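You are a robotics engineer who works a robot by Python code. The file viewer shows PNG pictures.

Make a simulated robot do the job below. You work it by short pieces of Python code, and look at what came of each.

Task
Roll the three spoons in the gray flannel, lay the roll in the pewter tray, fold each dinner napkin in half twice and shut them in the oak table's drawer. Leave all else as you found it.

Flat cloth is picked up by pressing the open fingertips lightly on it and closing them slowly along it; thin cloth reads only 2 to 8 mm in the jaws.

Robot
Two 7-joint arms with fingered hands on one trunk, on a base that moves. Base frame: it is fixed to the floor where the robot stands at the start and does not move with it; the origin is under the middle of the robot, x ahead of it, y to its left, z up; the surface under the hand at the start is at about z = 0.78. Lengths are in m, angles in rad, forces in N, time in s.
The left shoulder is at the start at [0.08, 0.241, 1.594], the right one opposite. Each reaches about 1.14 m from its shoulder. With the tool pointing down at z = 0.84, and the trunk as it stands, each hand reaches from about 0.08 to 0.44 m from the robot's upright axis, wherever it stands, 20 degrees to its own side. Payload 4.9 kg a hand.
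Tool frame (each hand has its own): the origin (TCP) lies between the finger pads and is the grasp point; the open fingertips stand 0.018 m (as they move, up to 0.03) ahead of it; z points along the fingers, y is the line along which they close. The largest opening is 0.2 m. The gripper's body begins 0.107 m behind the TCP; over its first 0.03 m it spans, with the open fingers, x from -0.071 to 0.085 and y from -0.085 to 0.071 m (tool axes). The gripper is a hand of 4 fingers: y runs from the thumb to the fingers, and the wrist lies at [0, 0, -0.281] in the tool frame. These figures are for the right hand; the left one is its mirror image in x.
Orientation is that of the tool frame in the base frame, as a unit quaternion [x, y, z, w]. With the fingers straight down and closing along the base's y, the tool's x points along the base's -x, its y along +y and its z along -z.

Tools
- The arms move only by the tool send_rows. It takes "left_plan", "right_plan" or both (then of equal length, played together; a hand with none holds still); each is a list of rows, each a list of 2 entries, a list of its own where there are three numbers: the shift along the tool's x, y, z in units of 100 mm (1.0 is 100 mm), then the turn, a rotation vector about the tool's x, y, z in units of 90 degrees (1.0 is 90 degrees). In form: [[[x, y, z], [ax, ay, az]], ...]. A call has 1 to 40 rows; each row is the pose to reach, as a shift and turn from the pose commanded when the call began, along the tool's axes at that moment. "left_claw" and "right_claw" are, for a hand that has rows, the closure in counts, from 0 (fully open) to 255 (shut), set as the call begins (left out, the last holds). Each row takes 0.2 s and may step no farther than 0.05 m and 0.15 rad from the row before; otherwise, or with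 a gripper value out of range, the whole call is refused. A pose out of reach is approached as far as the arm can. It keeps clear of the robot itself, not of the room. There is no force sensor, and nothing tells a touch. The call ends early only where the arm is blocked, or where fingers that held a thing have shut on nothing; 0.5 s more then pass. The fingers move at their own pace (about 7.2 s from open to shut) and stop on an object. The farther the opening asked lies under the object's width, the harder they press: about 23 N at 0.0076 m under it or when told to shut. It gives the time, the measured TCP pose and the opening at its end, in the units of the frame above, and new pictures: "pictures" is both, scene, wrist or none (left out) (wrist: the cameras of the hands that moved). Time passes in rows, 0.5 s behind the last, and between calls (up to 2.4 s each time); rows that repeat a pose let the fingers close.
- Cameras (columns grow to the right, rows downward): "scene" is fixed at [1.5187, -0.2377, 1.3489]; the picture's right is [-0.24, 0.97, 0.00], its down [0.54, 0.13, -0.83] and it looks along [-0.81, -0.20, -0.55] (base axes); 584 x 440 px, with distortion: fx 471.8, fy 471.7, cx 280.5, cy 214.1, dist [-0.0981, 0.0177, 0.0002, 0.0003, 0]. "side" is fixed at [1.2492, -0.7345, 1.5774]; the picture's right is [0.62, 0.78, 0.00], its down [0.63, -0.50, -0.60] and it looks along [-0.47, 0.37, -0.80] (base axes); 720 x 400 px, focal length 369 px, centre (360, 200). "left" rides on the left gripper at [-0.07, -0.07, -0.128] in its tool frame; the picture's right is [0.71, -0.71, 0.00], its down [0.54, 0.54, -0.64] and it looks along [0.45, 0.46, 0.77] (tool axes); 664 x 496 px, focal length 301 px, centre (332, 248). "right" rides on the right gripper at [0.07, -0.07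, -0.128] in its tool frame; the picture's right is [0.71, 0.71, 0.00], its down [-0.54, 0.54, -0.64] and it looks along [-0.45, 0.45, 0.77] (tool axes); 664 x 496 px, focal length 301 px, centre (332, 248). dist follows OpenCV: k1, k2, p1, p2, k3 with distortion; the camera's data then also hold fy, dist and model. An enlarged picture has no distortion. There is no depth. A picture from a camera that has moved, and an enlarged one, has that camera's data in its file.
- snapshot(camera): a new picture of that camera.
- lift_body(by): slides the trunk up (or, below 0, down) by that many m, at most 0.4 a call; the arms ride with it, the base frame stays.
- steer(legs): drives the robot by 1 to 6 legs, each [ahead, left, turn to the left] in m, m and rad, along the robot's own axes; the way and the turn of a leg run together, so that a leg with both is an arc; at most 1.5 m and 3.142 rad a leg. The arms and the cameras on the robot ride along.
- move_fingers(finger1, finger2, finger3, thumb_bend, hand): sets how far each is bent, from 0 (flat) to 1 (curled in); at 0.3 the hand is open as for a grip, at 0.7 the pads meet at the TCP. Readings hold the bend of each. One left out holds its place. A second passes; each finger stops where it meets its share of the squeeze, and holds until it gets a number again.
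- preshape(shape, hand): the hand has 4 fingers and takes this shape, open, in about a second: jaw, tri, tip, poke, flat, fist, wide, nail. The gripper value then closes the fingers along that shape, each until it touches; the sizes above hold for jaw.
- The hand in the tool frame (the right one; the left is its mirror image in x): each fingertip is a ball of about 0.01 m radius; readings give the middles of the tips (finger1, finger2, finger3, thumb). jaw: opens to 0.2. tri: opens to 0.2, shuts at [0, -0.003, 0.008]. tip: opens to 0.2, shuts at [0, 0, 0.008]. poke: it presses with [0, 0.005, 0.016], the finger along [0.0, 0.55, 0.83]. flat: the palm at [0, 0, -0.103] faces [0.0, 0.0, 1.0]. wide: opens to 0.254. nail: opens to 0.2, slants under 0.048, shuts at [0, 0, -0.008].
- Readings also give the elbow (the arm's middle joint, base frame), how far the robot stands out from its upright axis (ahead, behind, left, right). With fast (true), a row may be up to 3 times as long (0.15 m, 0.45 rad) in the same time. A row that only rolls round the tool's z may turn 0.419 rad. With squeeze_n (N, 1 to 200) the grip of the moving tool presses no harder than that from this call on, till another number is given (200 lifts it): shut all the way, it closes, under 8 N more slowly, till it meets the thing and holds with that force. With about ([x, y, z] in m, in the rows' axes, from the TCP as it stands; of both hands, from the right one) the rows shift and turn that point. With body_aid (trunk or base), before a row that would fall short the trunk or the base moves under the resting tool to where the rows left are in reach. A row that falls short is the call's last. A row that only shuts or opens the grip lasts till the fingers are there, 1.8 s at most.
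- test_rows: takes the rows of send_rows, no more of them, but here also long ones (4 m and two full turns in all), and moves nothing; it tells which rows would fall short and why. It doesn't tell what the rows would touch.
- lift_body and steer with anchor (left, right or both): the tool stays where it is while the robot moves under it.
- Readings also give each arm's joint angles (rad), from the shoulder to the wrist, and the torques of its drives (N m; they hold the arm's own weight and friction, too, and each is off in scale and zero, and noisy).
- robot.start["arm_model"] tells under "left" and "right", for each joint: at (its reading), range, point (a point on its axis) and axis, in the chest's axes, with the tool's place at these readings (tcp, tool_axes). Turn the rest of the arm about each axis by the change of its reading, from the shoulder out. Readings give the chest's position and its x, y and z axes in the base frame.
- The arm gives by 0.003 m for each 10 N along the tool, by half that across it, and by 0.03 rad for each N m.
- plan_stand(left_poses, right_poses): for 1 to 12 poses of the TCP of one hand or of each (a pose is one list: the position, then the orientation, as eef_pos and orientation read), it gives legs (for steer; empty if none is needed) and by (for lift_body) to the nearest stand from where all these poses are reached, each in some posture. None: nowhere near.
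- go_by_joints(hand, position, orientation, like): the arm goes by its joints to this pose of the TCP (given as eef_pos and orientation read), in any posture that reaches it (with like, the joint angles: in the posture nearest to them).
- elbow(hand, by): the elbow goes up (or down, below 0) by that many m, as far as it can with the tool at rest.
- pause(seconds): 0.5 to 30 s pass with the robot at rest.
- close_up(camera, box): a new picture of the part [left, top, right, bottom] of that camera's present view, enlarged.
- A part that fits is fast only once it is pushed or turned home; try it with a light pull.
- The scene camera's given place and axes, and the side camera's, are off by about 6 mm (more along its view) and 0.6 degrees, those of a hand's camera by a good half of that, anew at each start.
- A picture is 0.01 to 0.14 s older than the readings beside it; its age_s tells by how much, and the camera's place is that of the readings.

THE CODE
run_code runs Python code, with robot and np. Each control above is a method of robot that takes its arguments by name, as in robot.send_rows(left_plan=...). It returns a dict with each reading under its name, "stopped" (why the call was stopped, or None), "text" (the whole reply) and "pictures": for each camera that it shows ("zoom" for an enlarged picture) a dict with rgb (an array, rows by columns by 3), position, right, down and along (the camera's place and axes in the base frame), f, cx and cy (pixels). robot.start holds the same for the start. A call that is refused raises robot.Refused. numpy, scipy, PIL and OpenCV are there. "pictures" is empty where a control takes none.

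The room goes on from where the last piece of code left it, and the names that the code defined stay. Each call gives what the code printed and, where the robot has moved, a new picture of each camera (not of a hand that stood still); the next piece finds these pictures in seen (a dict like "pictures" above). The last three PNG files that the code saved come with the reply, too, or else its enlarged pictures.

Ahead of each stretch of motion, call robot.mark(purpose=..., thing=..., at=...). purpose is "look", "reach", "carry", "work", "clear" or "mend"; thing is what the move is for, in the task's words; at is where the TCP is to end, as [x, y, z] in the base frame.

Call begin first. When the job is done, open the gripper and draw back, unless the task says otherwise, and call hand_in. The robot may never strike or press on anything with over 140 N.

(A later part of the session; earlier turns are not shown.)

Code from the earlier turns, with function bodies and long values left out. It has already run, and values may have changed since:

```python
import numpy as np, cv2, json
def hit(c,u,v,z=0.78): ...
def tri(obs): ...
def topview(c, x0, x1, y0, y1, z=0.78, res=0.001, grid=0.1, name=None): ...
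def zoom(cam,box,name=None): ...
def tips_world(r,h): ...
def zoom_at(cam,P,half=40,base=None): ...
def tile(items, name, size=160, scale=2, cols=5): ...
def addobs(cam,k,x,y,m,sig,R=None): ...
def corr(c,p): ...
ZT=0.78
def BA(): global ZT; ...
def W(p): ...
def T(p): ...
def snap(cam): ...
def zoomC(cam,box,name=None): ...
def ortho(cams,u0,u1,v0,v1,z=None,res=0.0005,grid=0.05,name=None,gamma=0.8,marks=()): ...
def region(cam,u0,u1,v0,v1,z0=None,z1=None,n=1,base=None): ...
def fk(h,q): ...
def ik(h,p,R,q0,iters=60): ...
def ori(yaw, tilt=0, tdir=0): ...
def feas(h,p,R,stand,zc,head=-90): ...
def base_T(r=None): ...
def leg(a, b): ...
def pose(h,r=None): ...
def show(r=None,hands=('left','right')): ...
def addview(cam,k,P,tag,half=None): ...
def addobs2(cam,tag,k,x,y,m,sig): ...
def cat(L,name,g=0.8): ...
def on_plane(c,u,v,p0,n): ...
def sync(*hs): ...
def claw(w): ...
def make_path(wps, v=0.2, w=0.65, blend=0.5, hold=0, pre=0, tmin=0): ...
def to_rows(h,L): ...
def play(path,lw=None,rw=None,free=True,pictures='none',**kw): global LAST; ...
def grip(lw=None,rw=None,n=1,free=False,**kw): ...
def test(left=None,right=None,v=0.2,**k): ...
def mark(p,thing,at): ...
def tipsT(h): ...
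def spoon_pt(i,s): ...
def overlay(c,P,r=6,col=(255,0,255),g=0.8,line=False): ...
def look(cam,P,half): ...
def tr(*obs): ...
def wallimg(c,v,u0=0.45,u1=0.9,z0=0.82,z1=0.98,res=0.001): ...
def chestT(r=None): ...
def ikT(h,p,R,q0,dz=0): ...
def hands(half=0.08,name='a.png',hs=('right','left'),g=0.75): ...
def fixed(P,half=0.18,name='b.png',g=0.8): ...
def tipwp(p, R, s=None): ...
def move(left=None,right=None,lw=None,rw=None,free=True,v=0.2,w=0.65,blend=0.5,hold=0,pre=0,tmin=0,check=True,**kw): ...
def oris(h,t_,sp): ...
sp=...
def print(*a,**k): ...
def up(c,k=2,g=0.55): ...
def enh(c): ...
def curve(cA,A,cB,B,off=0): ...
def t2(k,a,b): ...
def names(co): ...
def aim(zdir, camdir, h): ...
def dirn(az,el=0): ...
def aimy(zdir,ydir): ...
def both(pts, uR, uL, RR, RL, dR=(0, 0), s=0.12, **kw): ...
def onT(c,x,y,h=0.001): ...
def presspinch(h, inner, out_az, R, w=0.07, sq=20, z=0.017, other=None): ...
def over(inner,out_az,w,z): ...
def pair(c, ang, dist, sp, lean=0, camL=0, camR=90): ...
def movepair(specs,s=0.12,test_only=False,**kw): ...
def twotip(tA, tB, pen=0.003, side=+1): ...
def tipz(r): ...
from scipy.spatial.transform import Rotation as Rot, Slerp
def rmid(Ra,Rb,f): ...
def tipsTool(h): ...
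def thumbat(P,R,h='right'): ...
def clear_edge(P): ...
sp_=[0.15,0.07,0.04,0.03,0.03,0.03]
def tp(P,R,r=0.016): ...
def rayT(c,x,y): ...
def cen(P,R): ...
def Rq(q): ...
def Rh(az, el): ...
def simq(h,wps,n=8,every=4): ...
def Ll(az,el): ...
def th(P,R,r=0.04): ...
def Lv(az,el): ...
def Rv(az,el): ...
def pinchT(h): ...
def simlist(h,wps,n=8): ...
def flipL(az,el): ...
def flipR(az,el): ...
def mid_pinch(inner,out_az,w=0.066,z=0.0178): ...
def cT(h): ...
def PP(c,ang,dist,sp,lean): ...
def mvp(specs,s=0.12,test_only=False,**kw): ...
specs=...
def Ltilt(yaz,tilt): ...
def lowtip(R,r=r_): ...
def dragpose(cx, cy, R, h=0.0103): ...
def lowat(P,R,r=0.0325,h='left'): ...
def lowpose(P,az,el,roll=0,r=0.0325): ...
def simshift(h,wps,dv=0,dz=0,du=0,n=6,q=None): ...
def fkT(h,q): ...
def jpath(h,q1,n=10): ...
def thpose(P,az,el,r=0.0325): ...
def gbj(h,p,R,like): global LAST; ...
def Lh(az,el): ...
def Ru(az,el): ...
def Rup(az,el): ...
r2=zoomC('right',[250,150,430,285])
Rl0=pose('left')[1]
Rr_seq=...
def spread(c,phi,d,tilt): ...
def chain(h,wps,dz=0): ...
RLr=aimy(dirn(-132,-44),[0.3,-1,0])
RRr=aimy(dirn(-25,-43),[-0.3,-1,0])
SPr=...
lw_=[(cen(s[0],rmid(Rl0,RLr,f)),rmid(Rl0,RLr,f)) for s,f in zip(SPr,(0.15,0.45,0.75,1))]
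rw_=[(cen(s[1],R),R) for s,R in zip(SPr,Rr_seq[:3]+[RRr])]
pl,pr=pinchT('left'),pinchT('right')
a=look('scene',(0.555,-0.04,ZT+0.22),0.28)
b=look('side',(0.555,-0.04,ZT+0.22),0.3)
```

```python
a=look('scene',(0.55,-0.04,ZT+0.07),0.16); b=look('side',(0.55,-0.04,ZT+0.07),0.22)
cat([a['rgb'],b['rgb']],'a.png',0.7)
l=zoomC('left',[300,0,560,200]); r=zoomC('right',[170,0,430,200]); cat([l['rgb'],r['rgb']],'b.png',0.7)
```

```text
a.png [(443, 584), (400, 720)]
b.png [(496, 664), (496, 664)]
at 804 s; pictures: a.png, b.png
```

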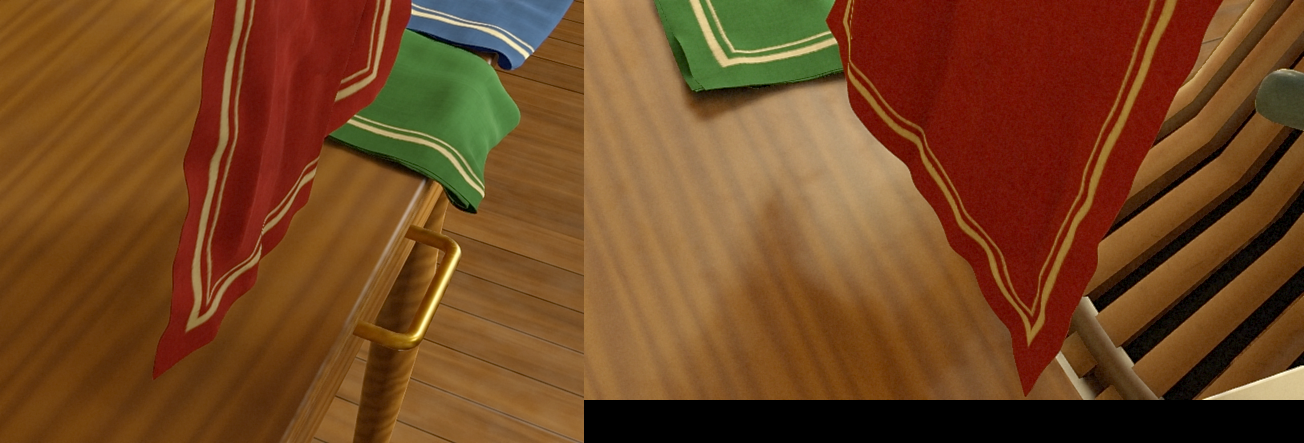

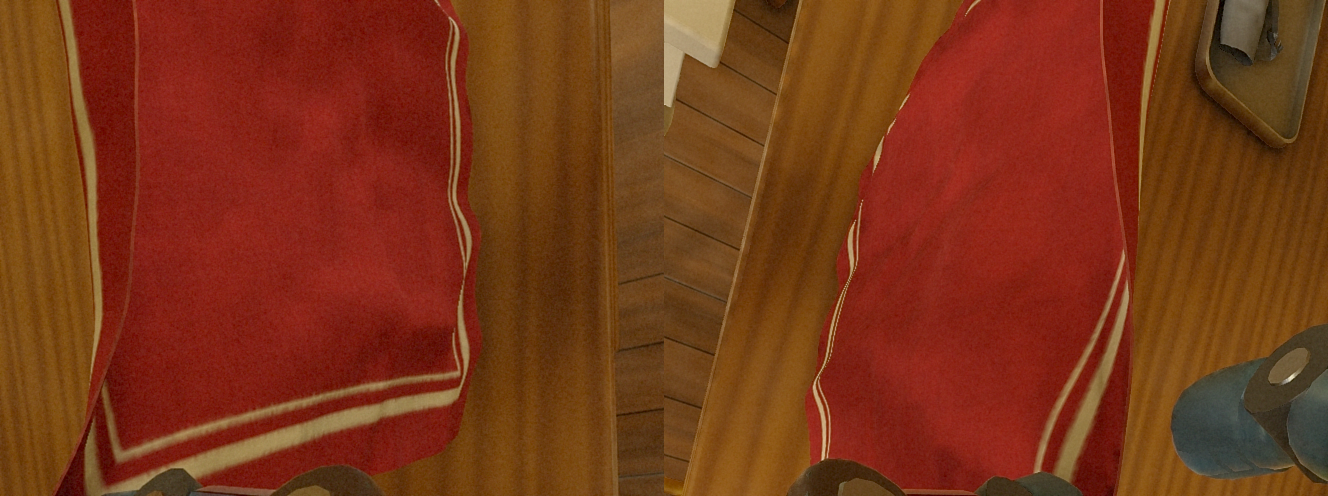

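```python
tr((a,155,380),(b,1027-584,397)); tr((a,186,333),(b,1031-584,344))
tr((a,375,77),(b,846-584,66)); 
s2=snap('side'); a3=look('scene',(0.40,-0.03,ZT+0.08),0.07); b3=look('side',(0.40,-0.03,ZT+0.08),0.08); cat([a3['rgb'],b3['rgb']],'a.png',0.7)
def wiper(uL,uR,dh,pts):
    return [(cen((uL,v_,h_+dh),RLr),RLr) for v_,h_ in pts],[(cen((uR,v_,h_),RRr),RRr) for v_,h_ in pts]
lw_,rw_=wiper(0.697,0.414,0.0,[(0.028,0.345),(0.034,0.275),(-0.04,0.222),(-0.155,0.158),(-0.267,0.126)])
test(left=lw_,right=rw_)
```

```text
[ 0.689  -0.0549  0.054 ] err 0.4
[ 0.6707 -0.0474  0.0764] err 0.9
[ 0.4145 -0.0423  0.0797] err 13.5
a.png [(443, 584), (400, 720)]
TEST 15 every row is in reach
left fingertips at the last pose, as now bent (base frame): [[0.883, -0.452, 0.946], [0.93, -0.467, 0.91], [0.977, -0.456, 0.865], [0.929, -0.447, 0.908]]
right fingertips at the last pose, as now bent (base frame): [[0.686, -0.381, 0.937], [0.656, -0.372, 0.907], [0.638, -0.349, 0.875], [0.667, -0.358, 0.906]]
at 804 s; pictures: scene, side, a.png
```

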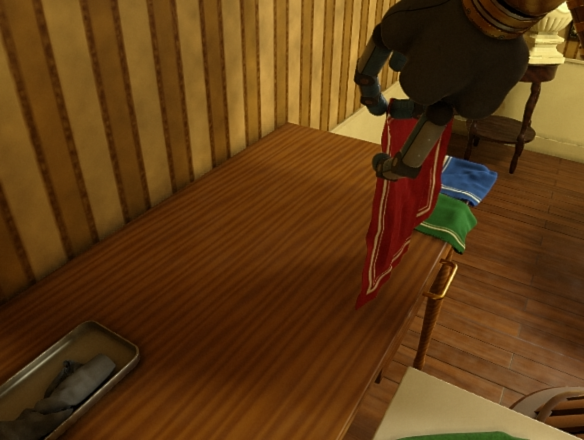

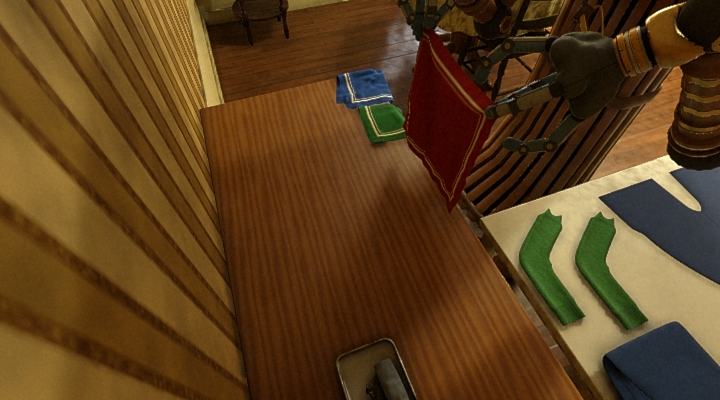

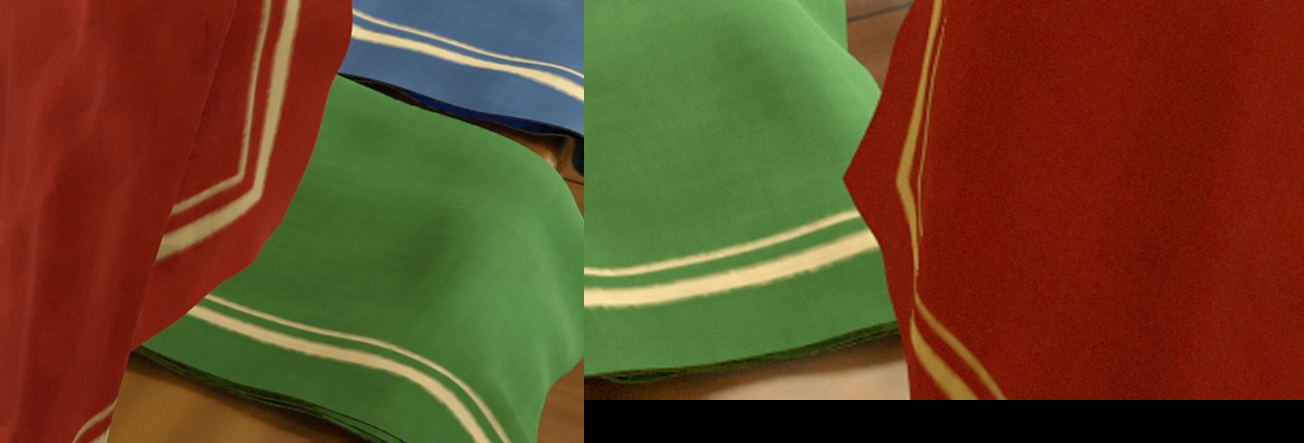

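```python
tr((a3,250,265),(b3,844-584,180)); tr((a3,260,203),(b3,896-584,183))
a=look('scene',(0.69,-0.045,ZT+0.07),0.06); b=look('side',(0.69,-0.045,ZT+0.07),0.08); cat([a['rgb'],b['rgb']],'a.png',0.7)
l=zoomC('left',[270,130,400,260]); r=zoomC('right',[270,150,400,280]); cat([l['rgb'],r['rgb']],'b.png',0.6)
```

```text
[ 0.37   -0.0394  0.0535] err 6.7
[ 0.3927 -0.0385  0.0798] err 0.7
a.png [(443, 584), (400, 720)]
b.png [(496, 664), (496, 664)]
at 804 s; pictures: a.png, b.png
```

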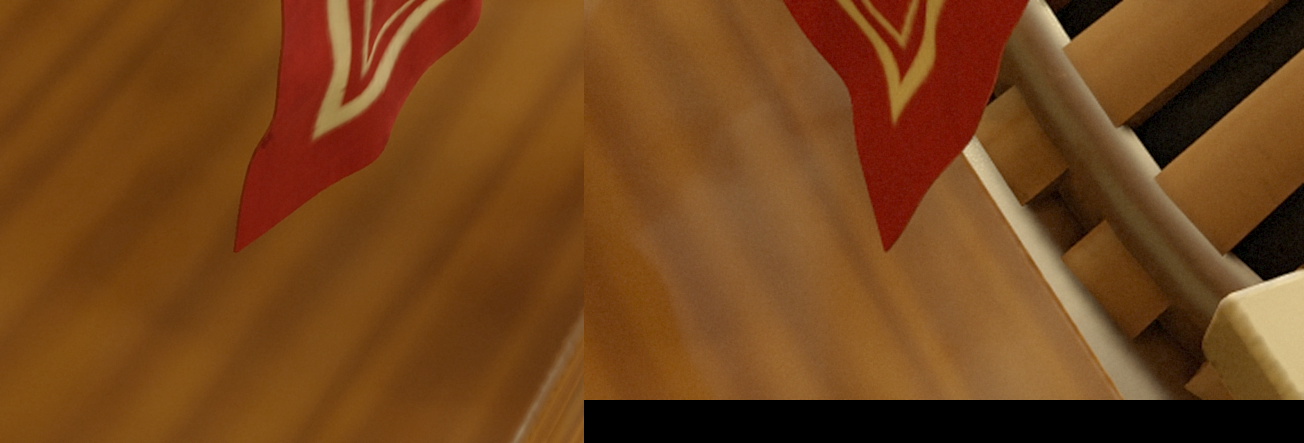

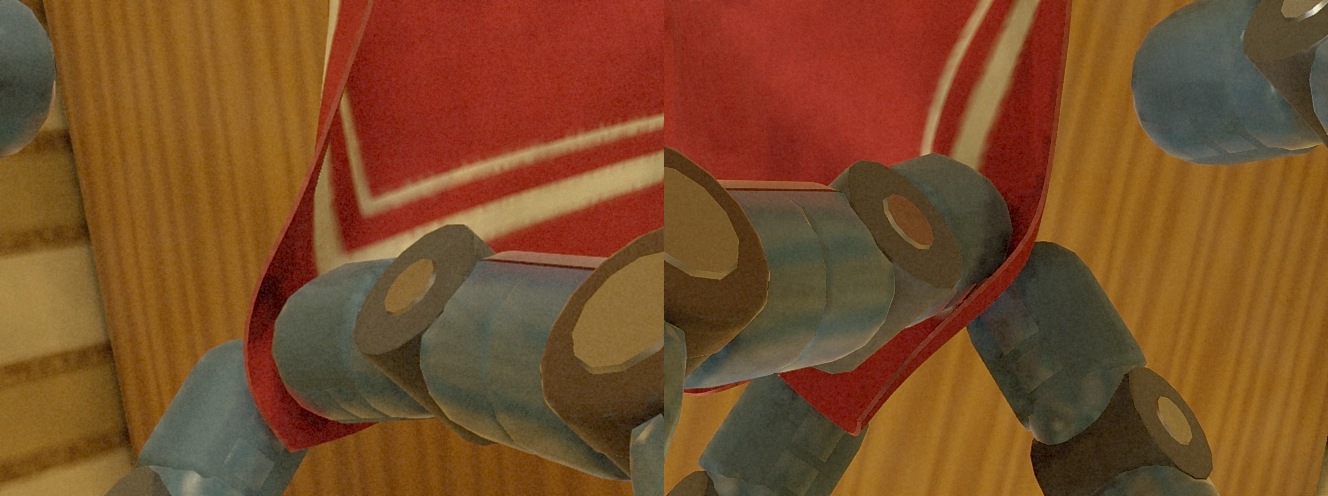

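```python
lw_,rw_=wiper(0.704,0.425,0.001,[(0.032,0.36),(0.036,0.28),(-0.04,0.228),(-0.158,0.162),(-0.275,0.128)])
lw_[1]=lw_[1]+(0.07,); rw_[1]=rw_[1]+(0.07,)
mark('work','red dinner napkin',rw_[-1][0])
move(left=lw_,right=rw_,v=0.10,blend=0.4)
show(); pl,pr=pinchT('left'),pinchT('right'); print(pl,pr,np.linalg.norm(pl-pr))
a=look('scene',(0.55,-0.14,ZT+0.03),0.26); b=look('side',(0.55,-0.14,ZT+0.03),0.3)
cat([a['rgb'],b['rgb']],'a.png',0.7)
ortho([a,b],0.3,0.8,-0.36,0.08,name='b.png')
```

```text
rows 29 err mm/deg {'left': ([-1.5, -0.6, 1.2], np.float64(0.1)), 'right': ([1.2, -1.0, 0.7], np.float64(0.4))} w {'left': 0.045, 'right': 0.0279}
t 815.5 stopped None base [ 0.366  0.522 -1.567] chest z 1.4393
left [ 0.7064 -0.2713  0.9149] y [ 0.5  -0.82  0.28] z [-0.48 -0.53 -0.69] w 0.045 fingers q [ 1.13  1.28 -2.    1.49  1.77 -0.39  0.55] elb [0.98 0.23 1.3 ]
right [ 0.4209 -0.2735  0.9133] y [-0.35 -0.93  0.07] z [ 0.67 -0.31 -0.68] w 0.0279 fingers q [-0.55  0.48  0.58  1.38  0.49 -1.43  0.33] elb [0.23 0.23 1.06]
[ 0.70528132 -0.27826795  0.13229304] [ 0.42577857 -0.27585721  0.12901558] 0.2795323599827091
a.png [(443, 584), (400, 720)]
at 815 s; pictures: scene, right, left, side, a.png, b.png
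```

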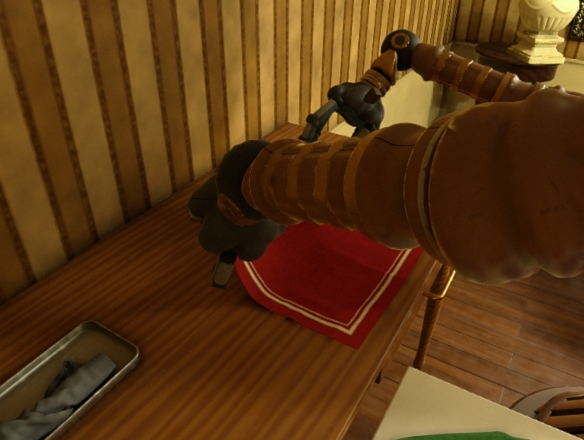

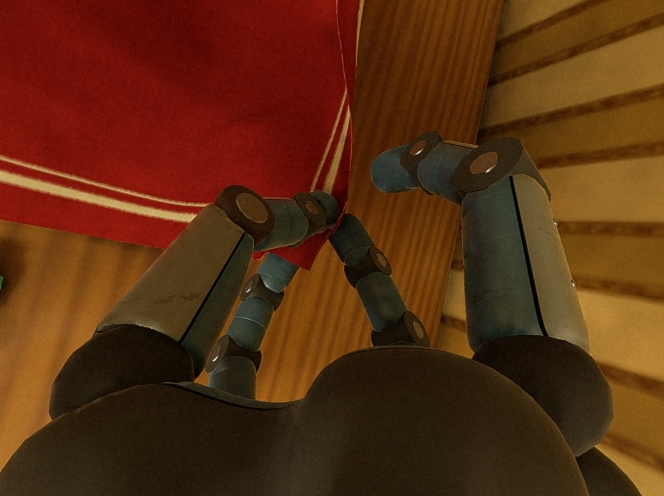

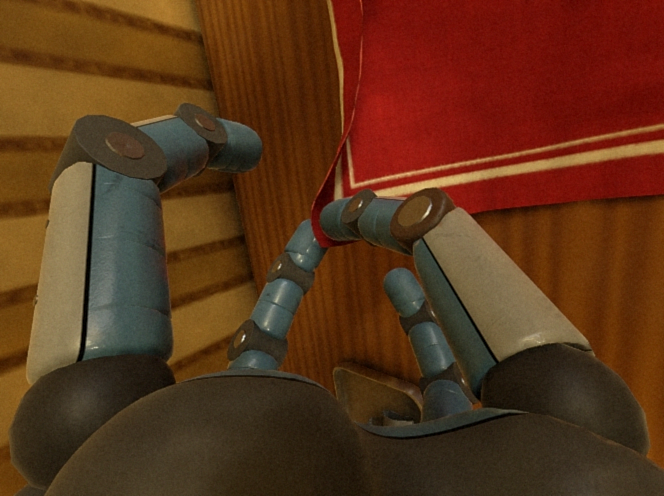

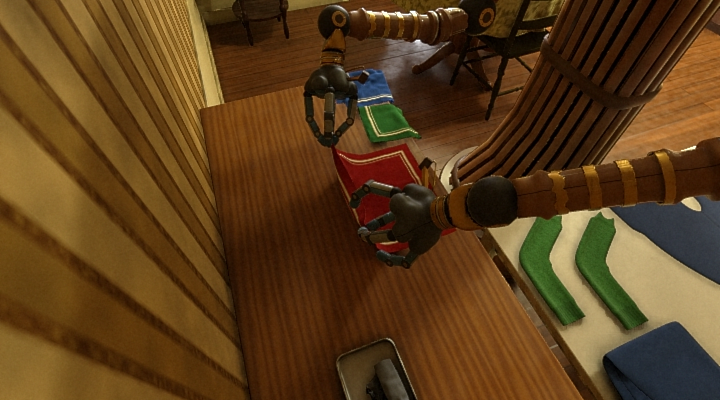

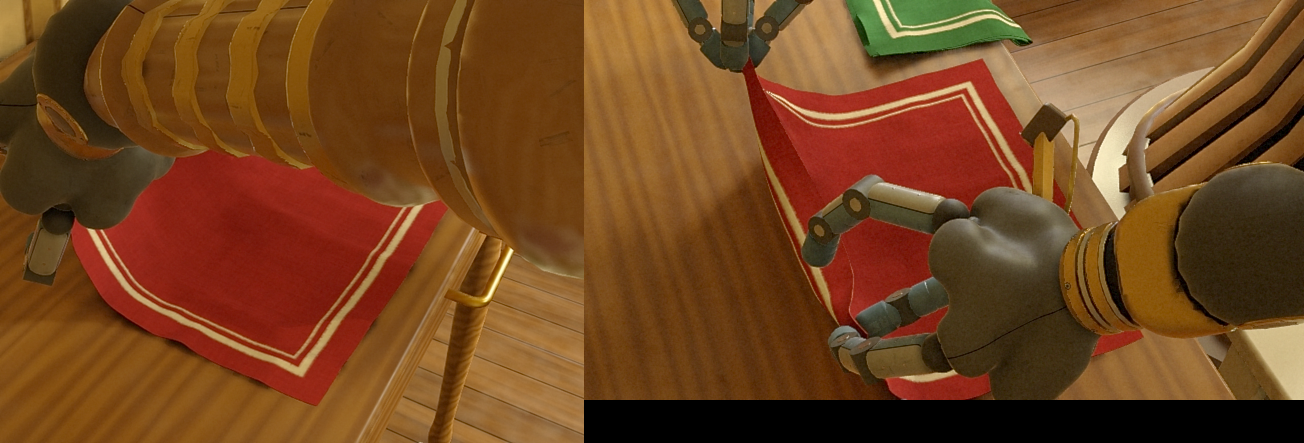

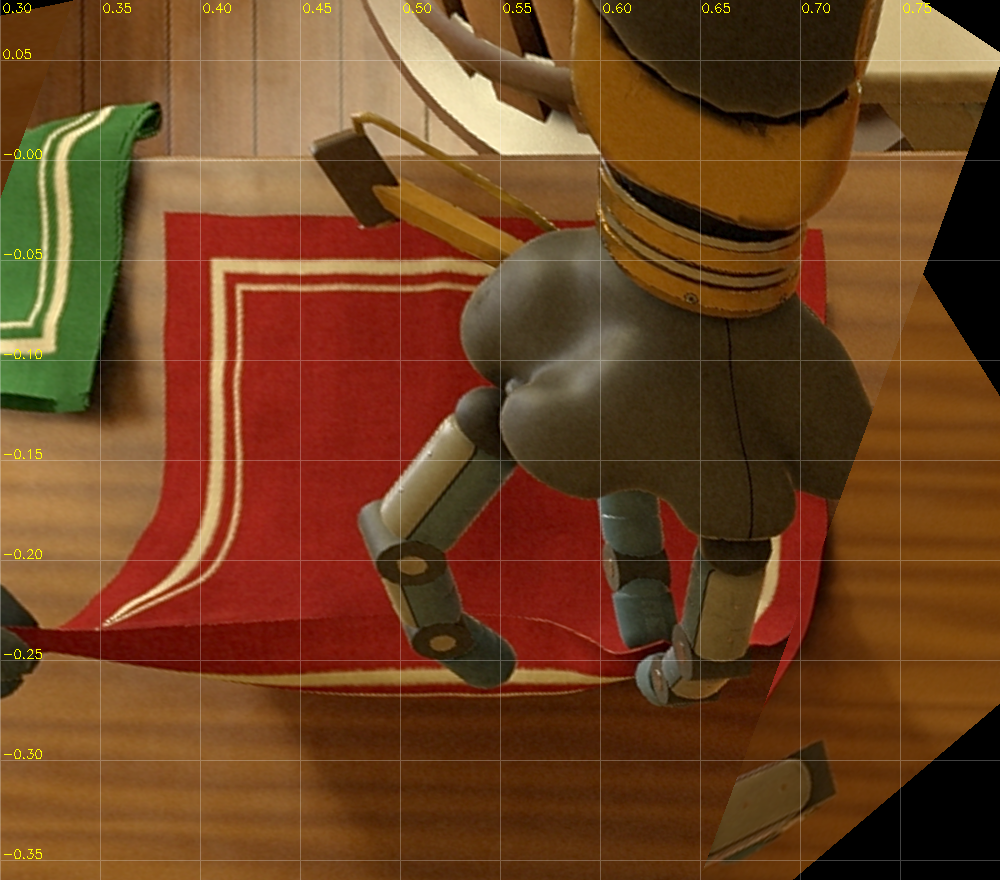

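```python
RLe=aimy(dirn(-130,-48),[0,0,1]); RRe=flipR(-50,-48)
pts=[(-0.213,0.136,0.3),(-0.135,0.110,0.7),(-0.085,0.072,1.0),(-0.056,0.040,1.0)]
uL=[0.702,0.700,0.698,0.697]; uR=[0.422,0.418,0.415,0.414]
lw_=[(cen((u,v_-0.004,h_),rmid(RLr,RLe,f)),rmid(RLr,RLe,f)) for u,(v_,h_,f) in zip(uL,pts)]
rw_=[(cen((u,v_+0.001,h_),rmid(RRr,RRe,f)),rmid(RRr,RRe,f)) for u,(v_,h_,f) in zip(uR,pts)]
for h,wps in (('left',lw_),('right',rw_)): print(h,*chain(h,wps))
test(left=lw_,right=rw_)
```

```text
left [[ 1.21  1.35 -2.08  1.66  1.61 -0.34  0.4 ]
 [ 1.3   1.38 -2.21  1.82  1.23 -0.27  0.28]
 [ 1.38  1.33 -2.29  1.88  0.93 -0.28  0.14]
 [ 1.43  1.26 -2.33  1.87  0.87 -0.27  0.12]] 0.0005
right [[-0.61  0.32  0.5   1.64  0.44 -1.45  0.17]
 [-0.69  0.08  0.4   1.87  0.33 -1.33 -0.08]
 [-0.75 -0.09  0.33  1.94  0.22 -1.14 -0.27]
 [-0.77 -0.16  0.3   1.93  0.21 -1.05 -0.23]] 0.0002
TEST 13 every row is in reach
left fingertips at the last pose, as now bent (base frame): [[0.964, -0.206, 0.818], [0.986, -0.263, 0.827], [1.028, -0.312, 0.821], [1.0, -0.254, 0.818]]
right fingertips at the last pose, as now bent (base frame): [[0.767, -0.148, 0.818], [0.731, -0.169, 0.825], [0.689, -0.178, 0.819], [0.726, -0.156, 0.813]]
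at 815 s; pictures: scene, side
```

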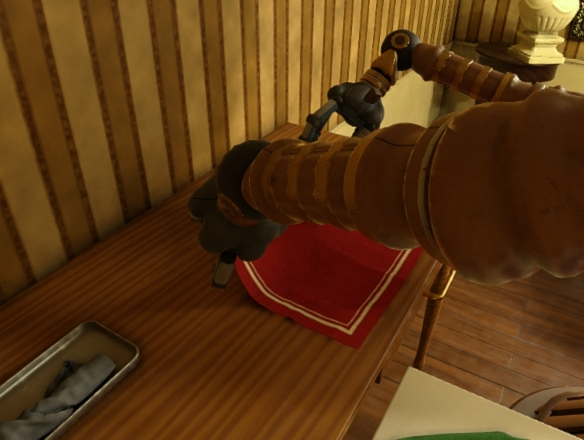

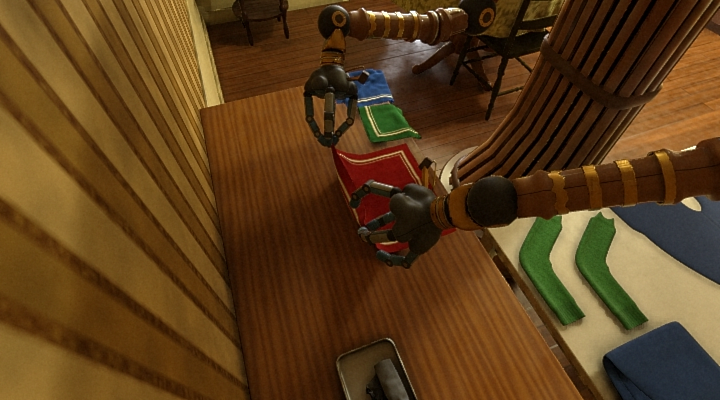

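```python
mark('work','red dinner napkin',rw_[-1][0])
move(left=lw_,right=rw_,v=0.10,w=0.55,blend=0.5)
show(); pl,pr=pinchT('left'),pinchT('right'); print(pl,pr,np.linalg.norm(pl-pr))
a=look('scene',(0.55,-0.11,ZT+0.02),0.22); b=look('side',(0.55,-0.11,ZT+0.02),0.26)
cat([a['rgb'],b['rgb']],'a.png',0.7)
l=snap('left'); r=snap('right')
ortho([b,a],0.3,0.8,-0.26,0.06,name='b.png')
```

```text
rows 16 err mm/deg {'left': ([0.1, -0.3, -0.5], np.float64(0.3)), 'right': ([0.3, -0.3, -0.3], np.float64(0.2))} w {'left': 0.045, 'right': 0.0279}
t 818.9 stopped None base [ 0.366  0.522 -1.567] chest z 1.4388
left [ 0.7006 -0.0562  0.8246] y [-0.47 -0.57  0.67] z [-0.43 -0.51 -0.74] w 0.045 fingers q [ 1.45  1.26 -2.33  1.87  0.88 -0.28  0.1 ] elb [1.02 0.36 1.27]
right [ 0.4109 -0.0512  0.8248] y [ 0.48 -0.57  0.67] z [ 0.43 -0.51 -0.75] w 0.0279 fingers q [-0.74 -0.17  0.27  1.94  0.2  -1.06 -0.23] elb [0.1  0.46 0.99]
[ 0.69574039 -0.06203392  0.04332572] [ 0.41408556 -0.05461373  0.04018125] 0.28177009821054183
a.png [(443, 584), (400, 720)]
at 819 s; pictures: scene, right, left, side, a.png, b.png
```

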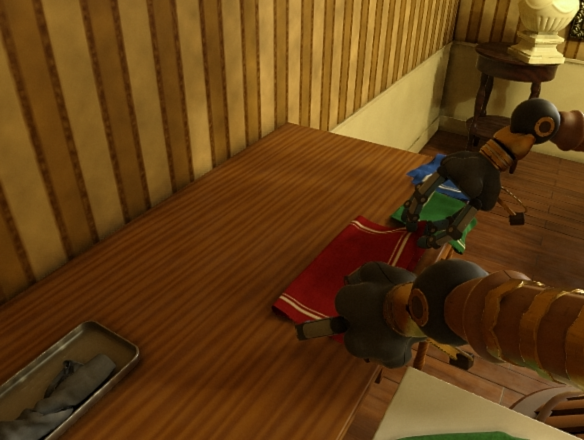

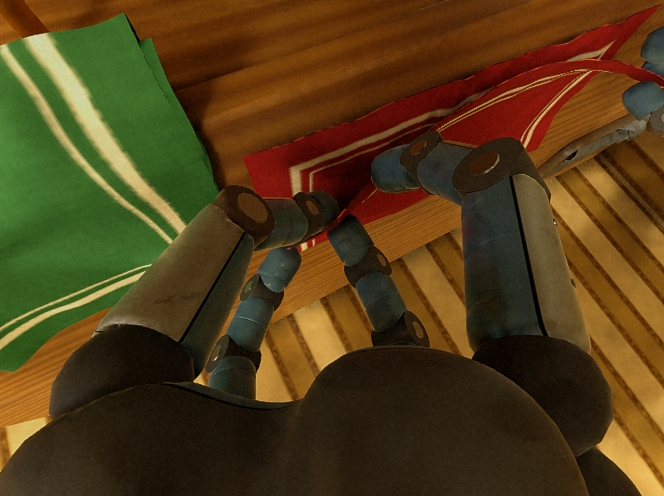

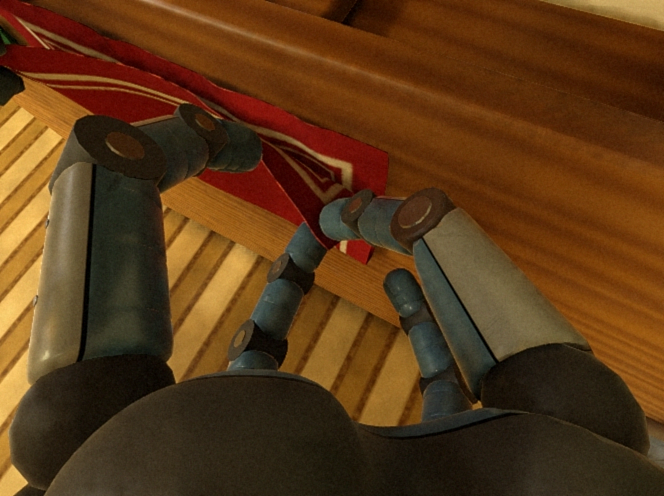

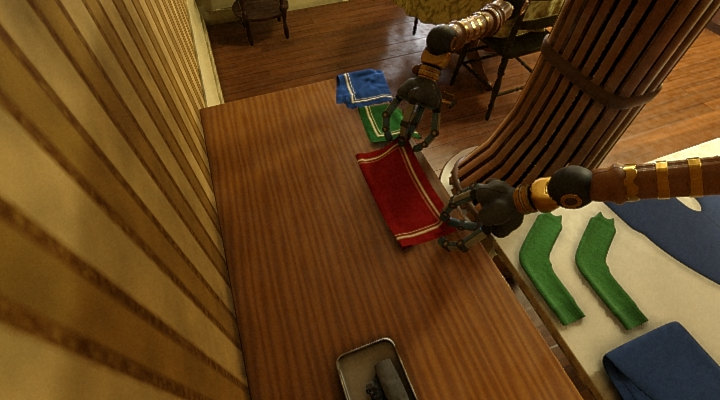

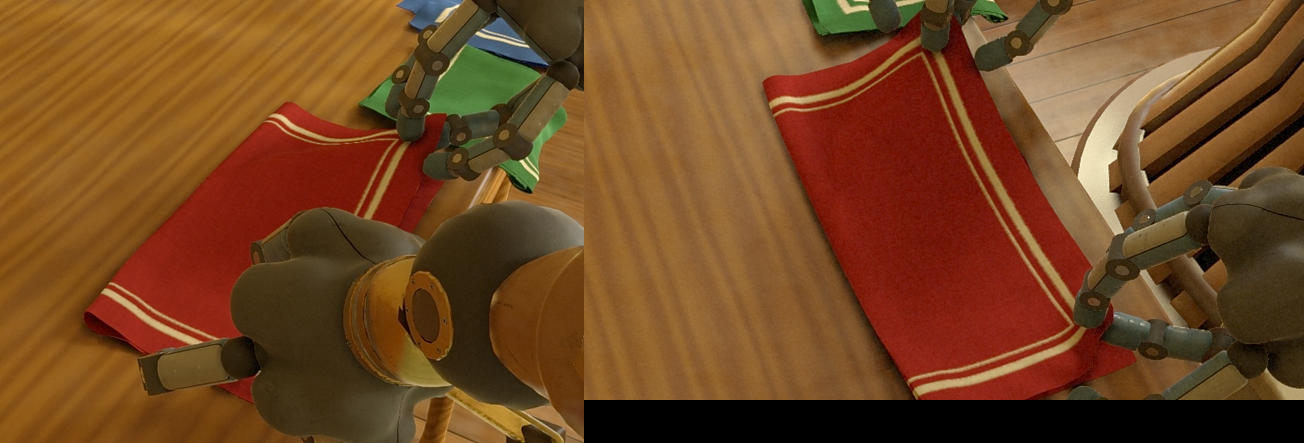

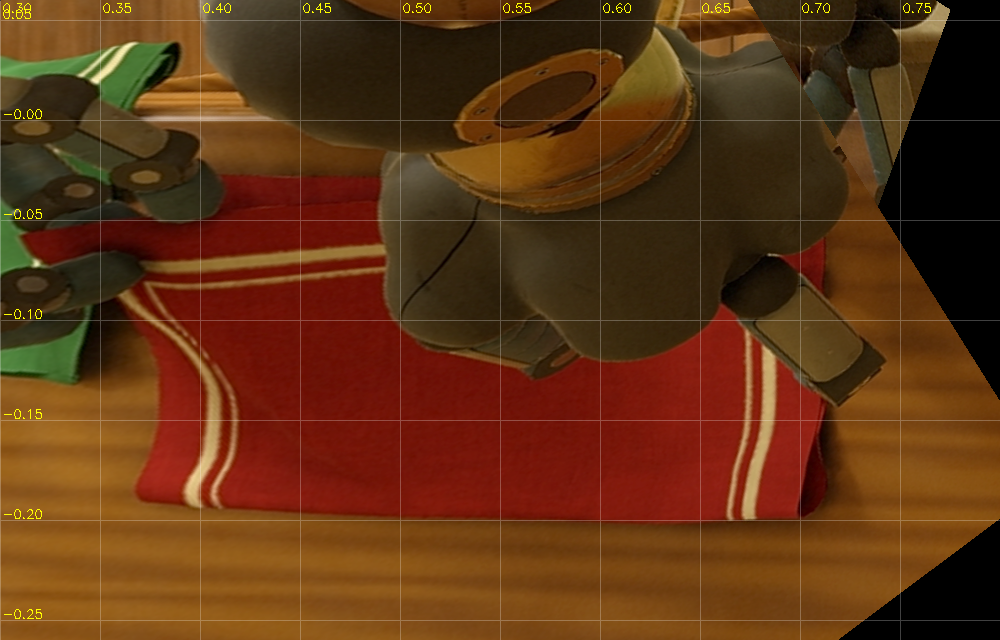

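```python
print(onT(r,245,159,0.001),onT(l,390,153,0.001))
eL=(0.7,-0.050,0.0215); eR=(0.413,-0.046,0.023)
mark('work','red dinner napkin',cen(eR,RRe))
move(left=[(cen(eL,RLe),RLe)],right=[(cen(eR,RRe),RRe)],v=0.04)
print(tipsT('left')-[0,0,ZT],tipsT('right')-[0,0,ZT])
a=look('scene',(0.55,-0.11,ZT+0.02),0.22); b=look('side',(0.55,-0.11,ZT+0.02),0.26)
cat([a['rgb'],b['rgb']],'a.png',0.7)
l=zoomC('left',[230,130,450,295]); r=zoomC('right',[214,130,434,295]); cat([l['rgb'],r['rgb']],'b.png',0.6)
```

```text
[ 0.3843 -0.0257]
[ 0.7113 -0.036 ]
[ 0.38431303 -0.02567518  0.78019145] [ 0.71130807 -0.03604901  0.78019145]
rows 6 err mm/deg {'left': ([-0.2, -0.5, 0.2], np.float64(0.3)), 'right': ([-0.2, -0.6, -0.4], np.float64(0.4))} w {'left': 0.045, 'right': 0.0279}
[[ 0.65328683 -0.01173881  0.02175378]
 [ 0.6926526  -0.05895888  0.02994043]
 [ 0.7484261  -0.09298286  0.02352982]
 [ 0.70402334 -0.0454041   0.02115782]] [[ 0.44464912 -0.01973622  0.02252903]
 [ 0.41709309 -0.05117109  0.02952506]
 [ 0.38020914 -0.07315087  0.02283748]
 [ 0.40803191 -0.04062656  0.01672006]]
a.png [(443, 584), (400, 720)]
b.png [(496, 664), (496, 664)]
at 821 s; pictures: scene, right, left, side, a.png, b.png
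```

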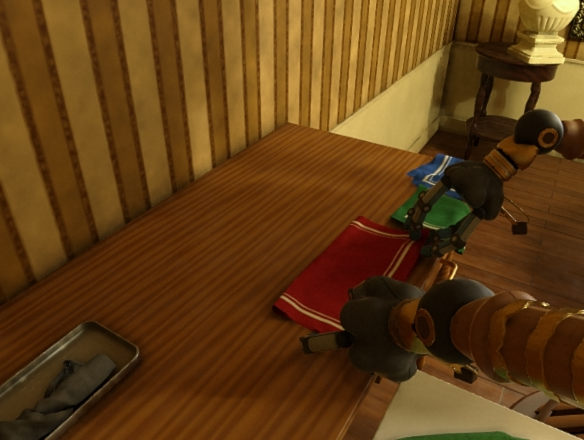

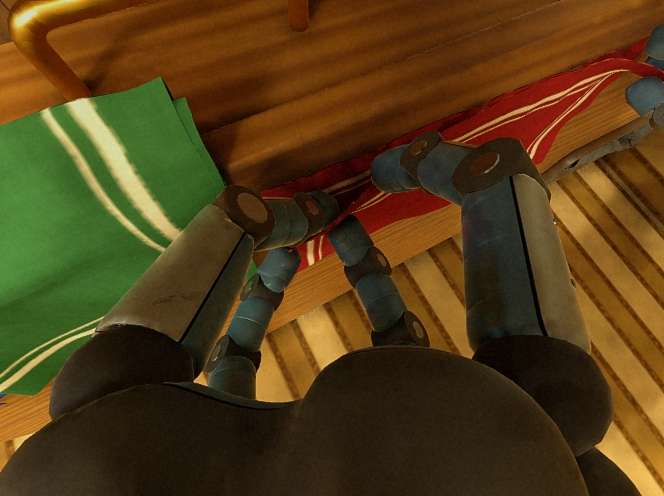

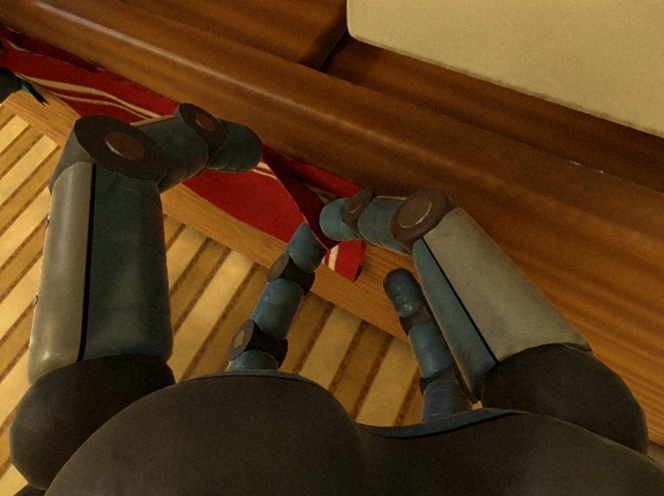

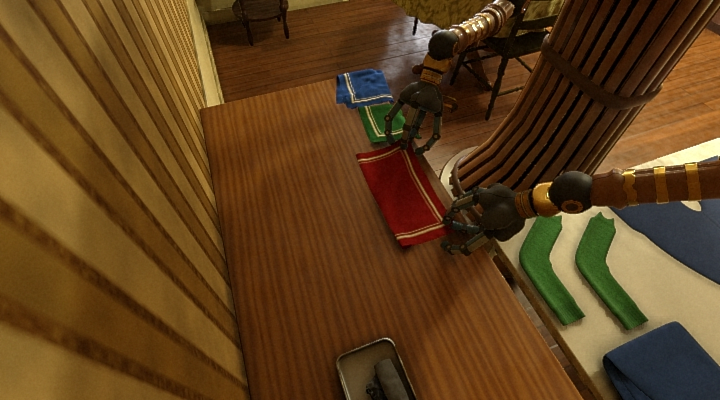

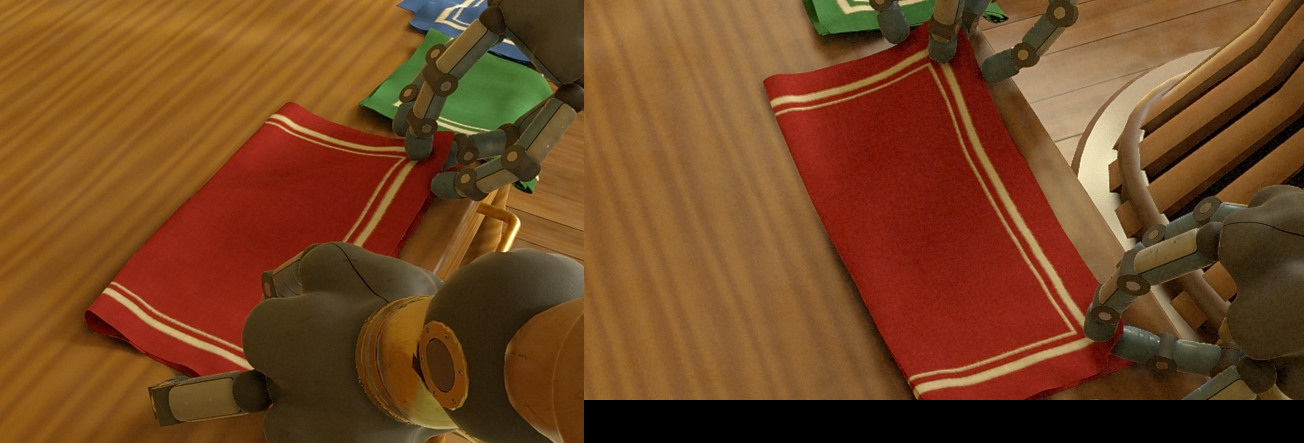

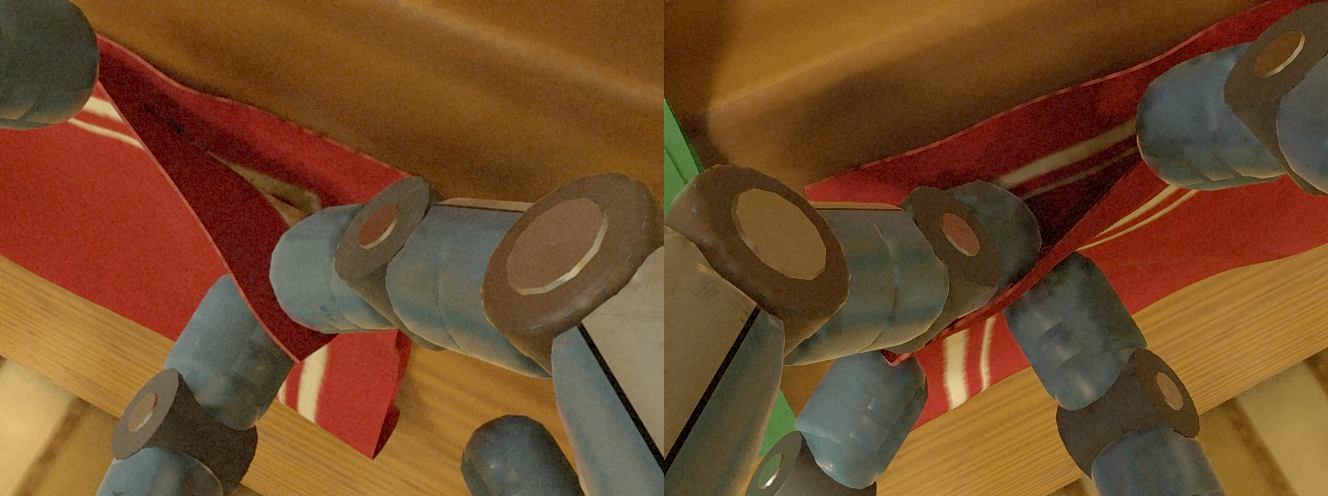

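```python
mark('clear','red dinner napkin',(0.385,0.0,ZT+0.11))
LAST=robot.move_fingers(finger2=0.62,hand='left'); LAST=robot.move_fingers(finger2=0.62,hand='right'); sync()
oL=dirn(50,0); oR=dirn(115,0)
lw_=[(cen(np.array(eL)+oL*0.03+[0,0,0.0],RLe),RLe,0.04),(cen(np.array(eL)+oL*0.052+[0,0,0.025],RLe),RLe,0.08),(cen(np.array(eL)+oL*0.055+[0,0,0.10],RLe),RLe,0.15)]
rw_=[(cen(np.array(eR)+oR*0.036+[0,0,0.004],RRe),RRe,0.045),(cen(np.array(eR)+oR*0.058+[0,0,0.027],RRe),RRe,0.08),(cen(np.array(eR)+oR*0.06+[0,0,0.10],RRe),RRe,0.15)]
move(left=lw_,right=rw_,v=0.15,blend=0.4)
show()
a=look('scene',(0.55,-0.11,ZT+0.02),0.22); b=look('side',(0.55,-0.11,ZT+0.02),0.26)
cat([a['rgb'],b['rgb']],'a.png',0.7)
ortho([a,b],0.3,0.8,-0.26,0.06,name='b.png')
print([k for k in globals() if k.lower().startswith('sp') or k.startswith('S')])
```

```text
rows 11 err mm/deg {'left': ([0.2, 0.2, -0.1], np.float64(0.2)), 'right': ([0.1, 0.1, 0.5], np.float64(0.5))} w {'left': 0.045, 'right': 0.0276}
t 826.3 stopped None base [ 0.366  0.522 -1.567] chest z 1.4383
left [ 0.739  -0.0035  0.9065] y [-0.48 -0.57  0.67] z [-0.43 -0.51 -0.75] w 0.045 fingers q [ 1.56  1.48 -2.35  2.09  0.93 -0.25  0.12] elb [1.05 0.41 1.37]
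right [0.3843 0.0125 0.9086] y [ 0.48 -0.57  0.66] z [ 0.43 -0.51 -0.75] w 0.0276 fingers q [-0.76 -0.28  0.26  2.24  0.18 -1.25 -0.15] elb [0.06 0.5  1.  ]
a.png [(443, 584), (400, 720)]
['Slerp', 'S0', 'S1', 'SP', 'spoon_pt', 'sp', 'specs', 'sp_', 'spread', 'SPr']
at 826 s; pictures: scene, right, left, side, a.png, b.png
```

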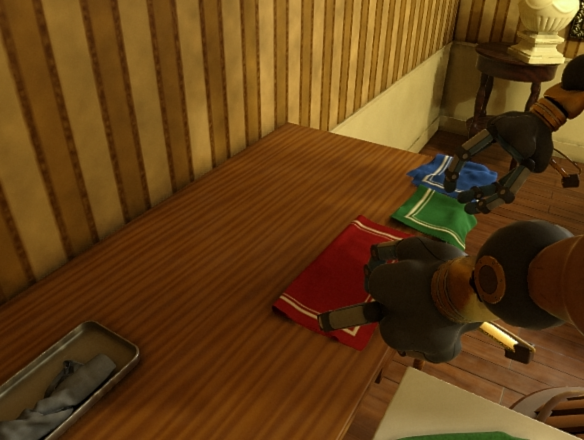

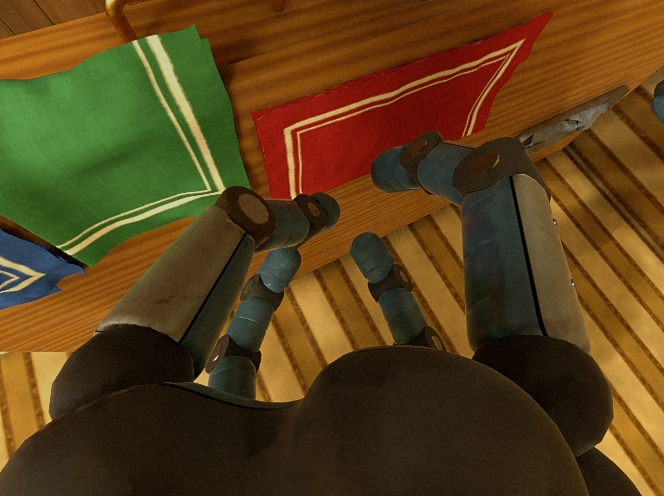

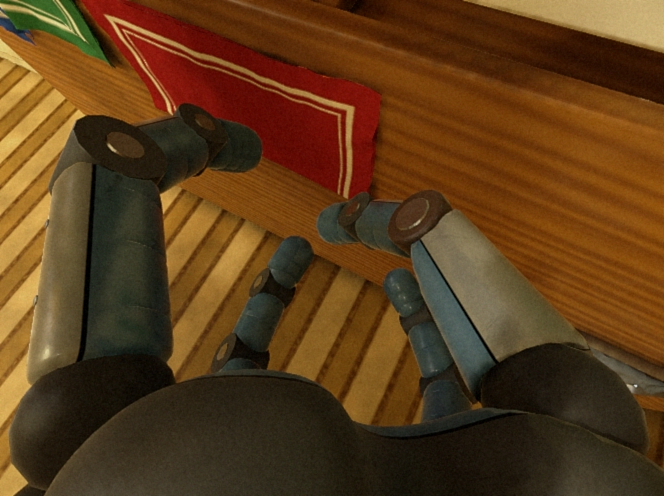

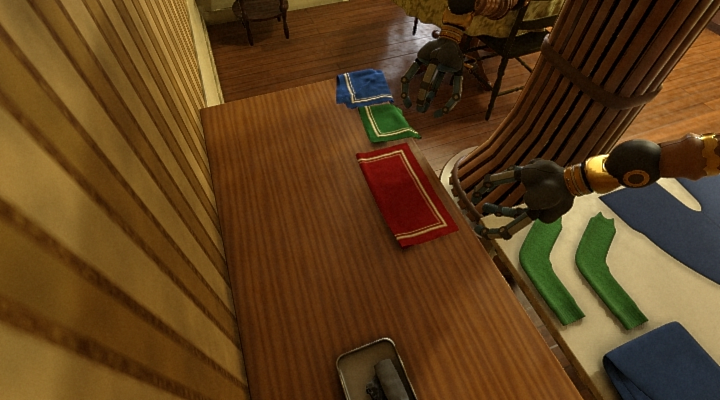

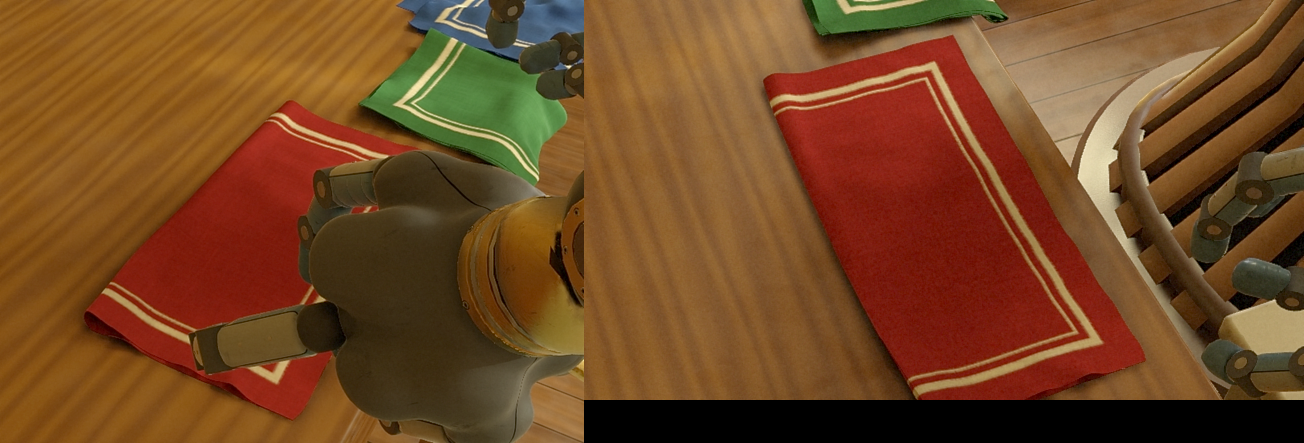

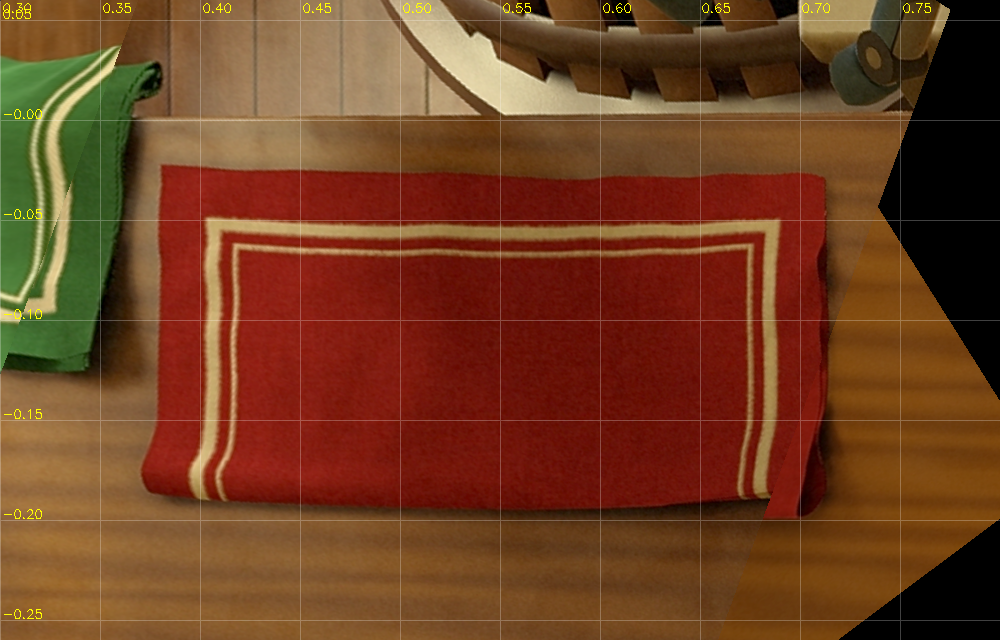

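```python
print(specs); print(sp); print(sp_)
for yaw in (135,-135):
    Q,e=simlist('left',[(np.array([0.5465,-0.03,ZT+0.06]),ori(yaw))]); print(yaw,np.round(Q[-1],2),e)
```

```text
[([0.279, -0.28, np.float64(0.9471914484161538)], 0, 0.135, (16, 16), 30), ([0.279, -0.19, np.float64(0.9211914484161537)], 0, 0.135, (16, 16), 37), ([0.279, -0.115, np.float64(0.8841914484161537)], 0, 0.135, (16, 16), 42), ([0.279, -0.04, np.float64(0.8351914484161538)], 0, 0.135, (16, 16), 45), ([0.279, 0.021, np.float64(0.7981914484161537)], 0, 0.135, (16, 16), 45)]
35
[0.15, 0.07, 0.04, 0.03, 0.03, 0.03]
135 [ 0.42  1.7  -2.54  1.87  1.36 -0.62 -0.86] 0.0004592923460145612
-135 [ 0.8   1.28 -2.1   1.87  1.11 -1.19  0.46] 0.00013225170230071154
at 826 s; pictures: none, as the robot has not moved
```

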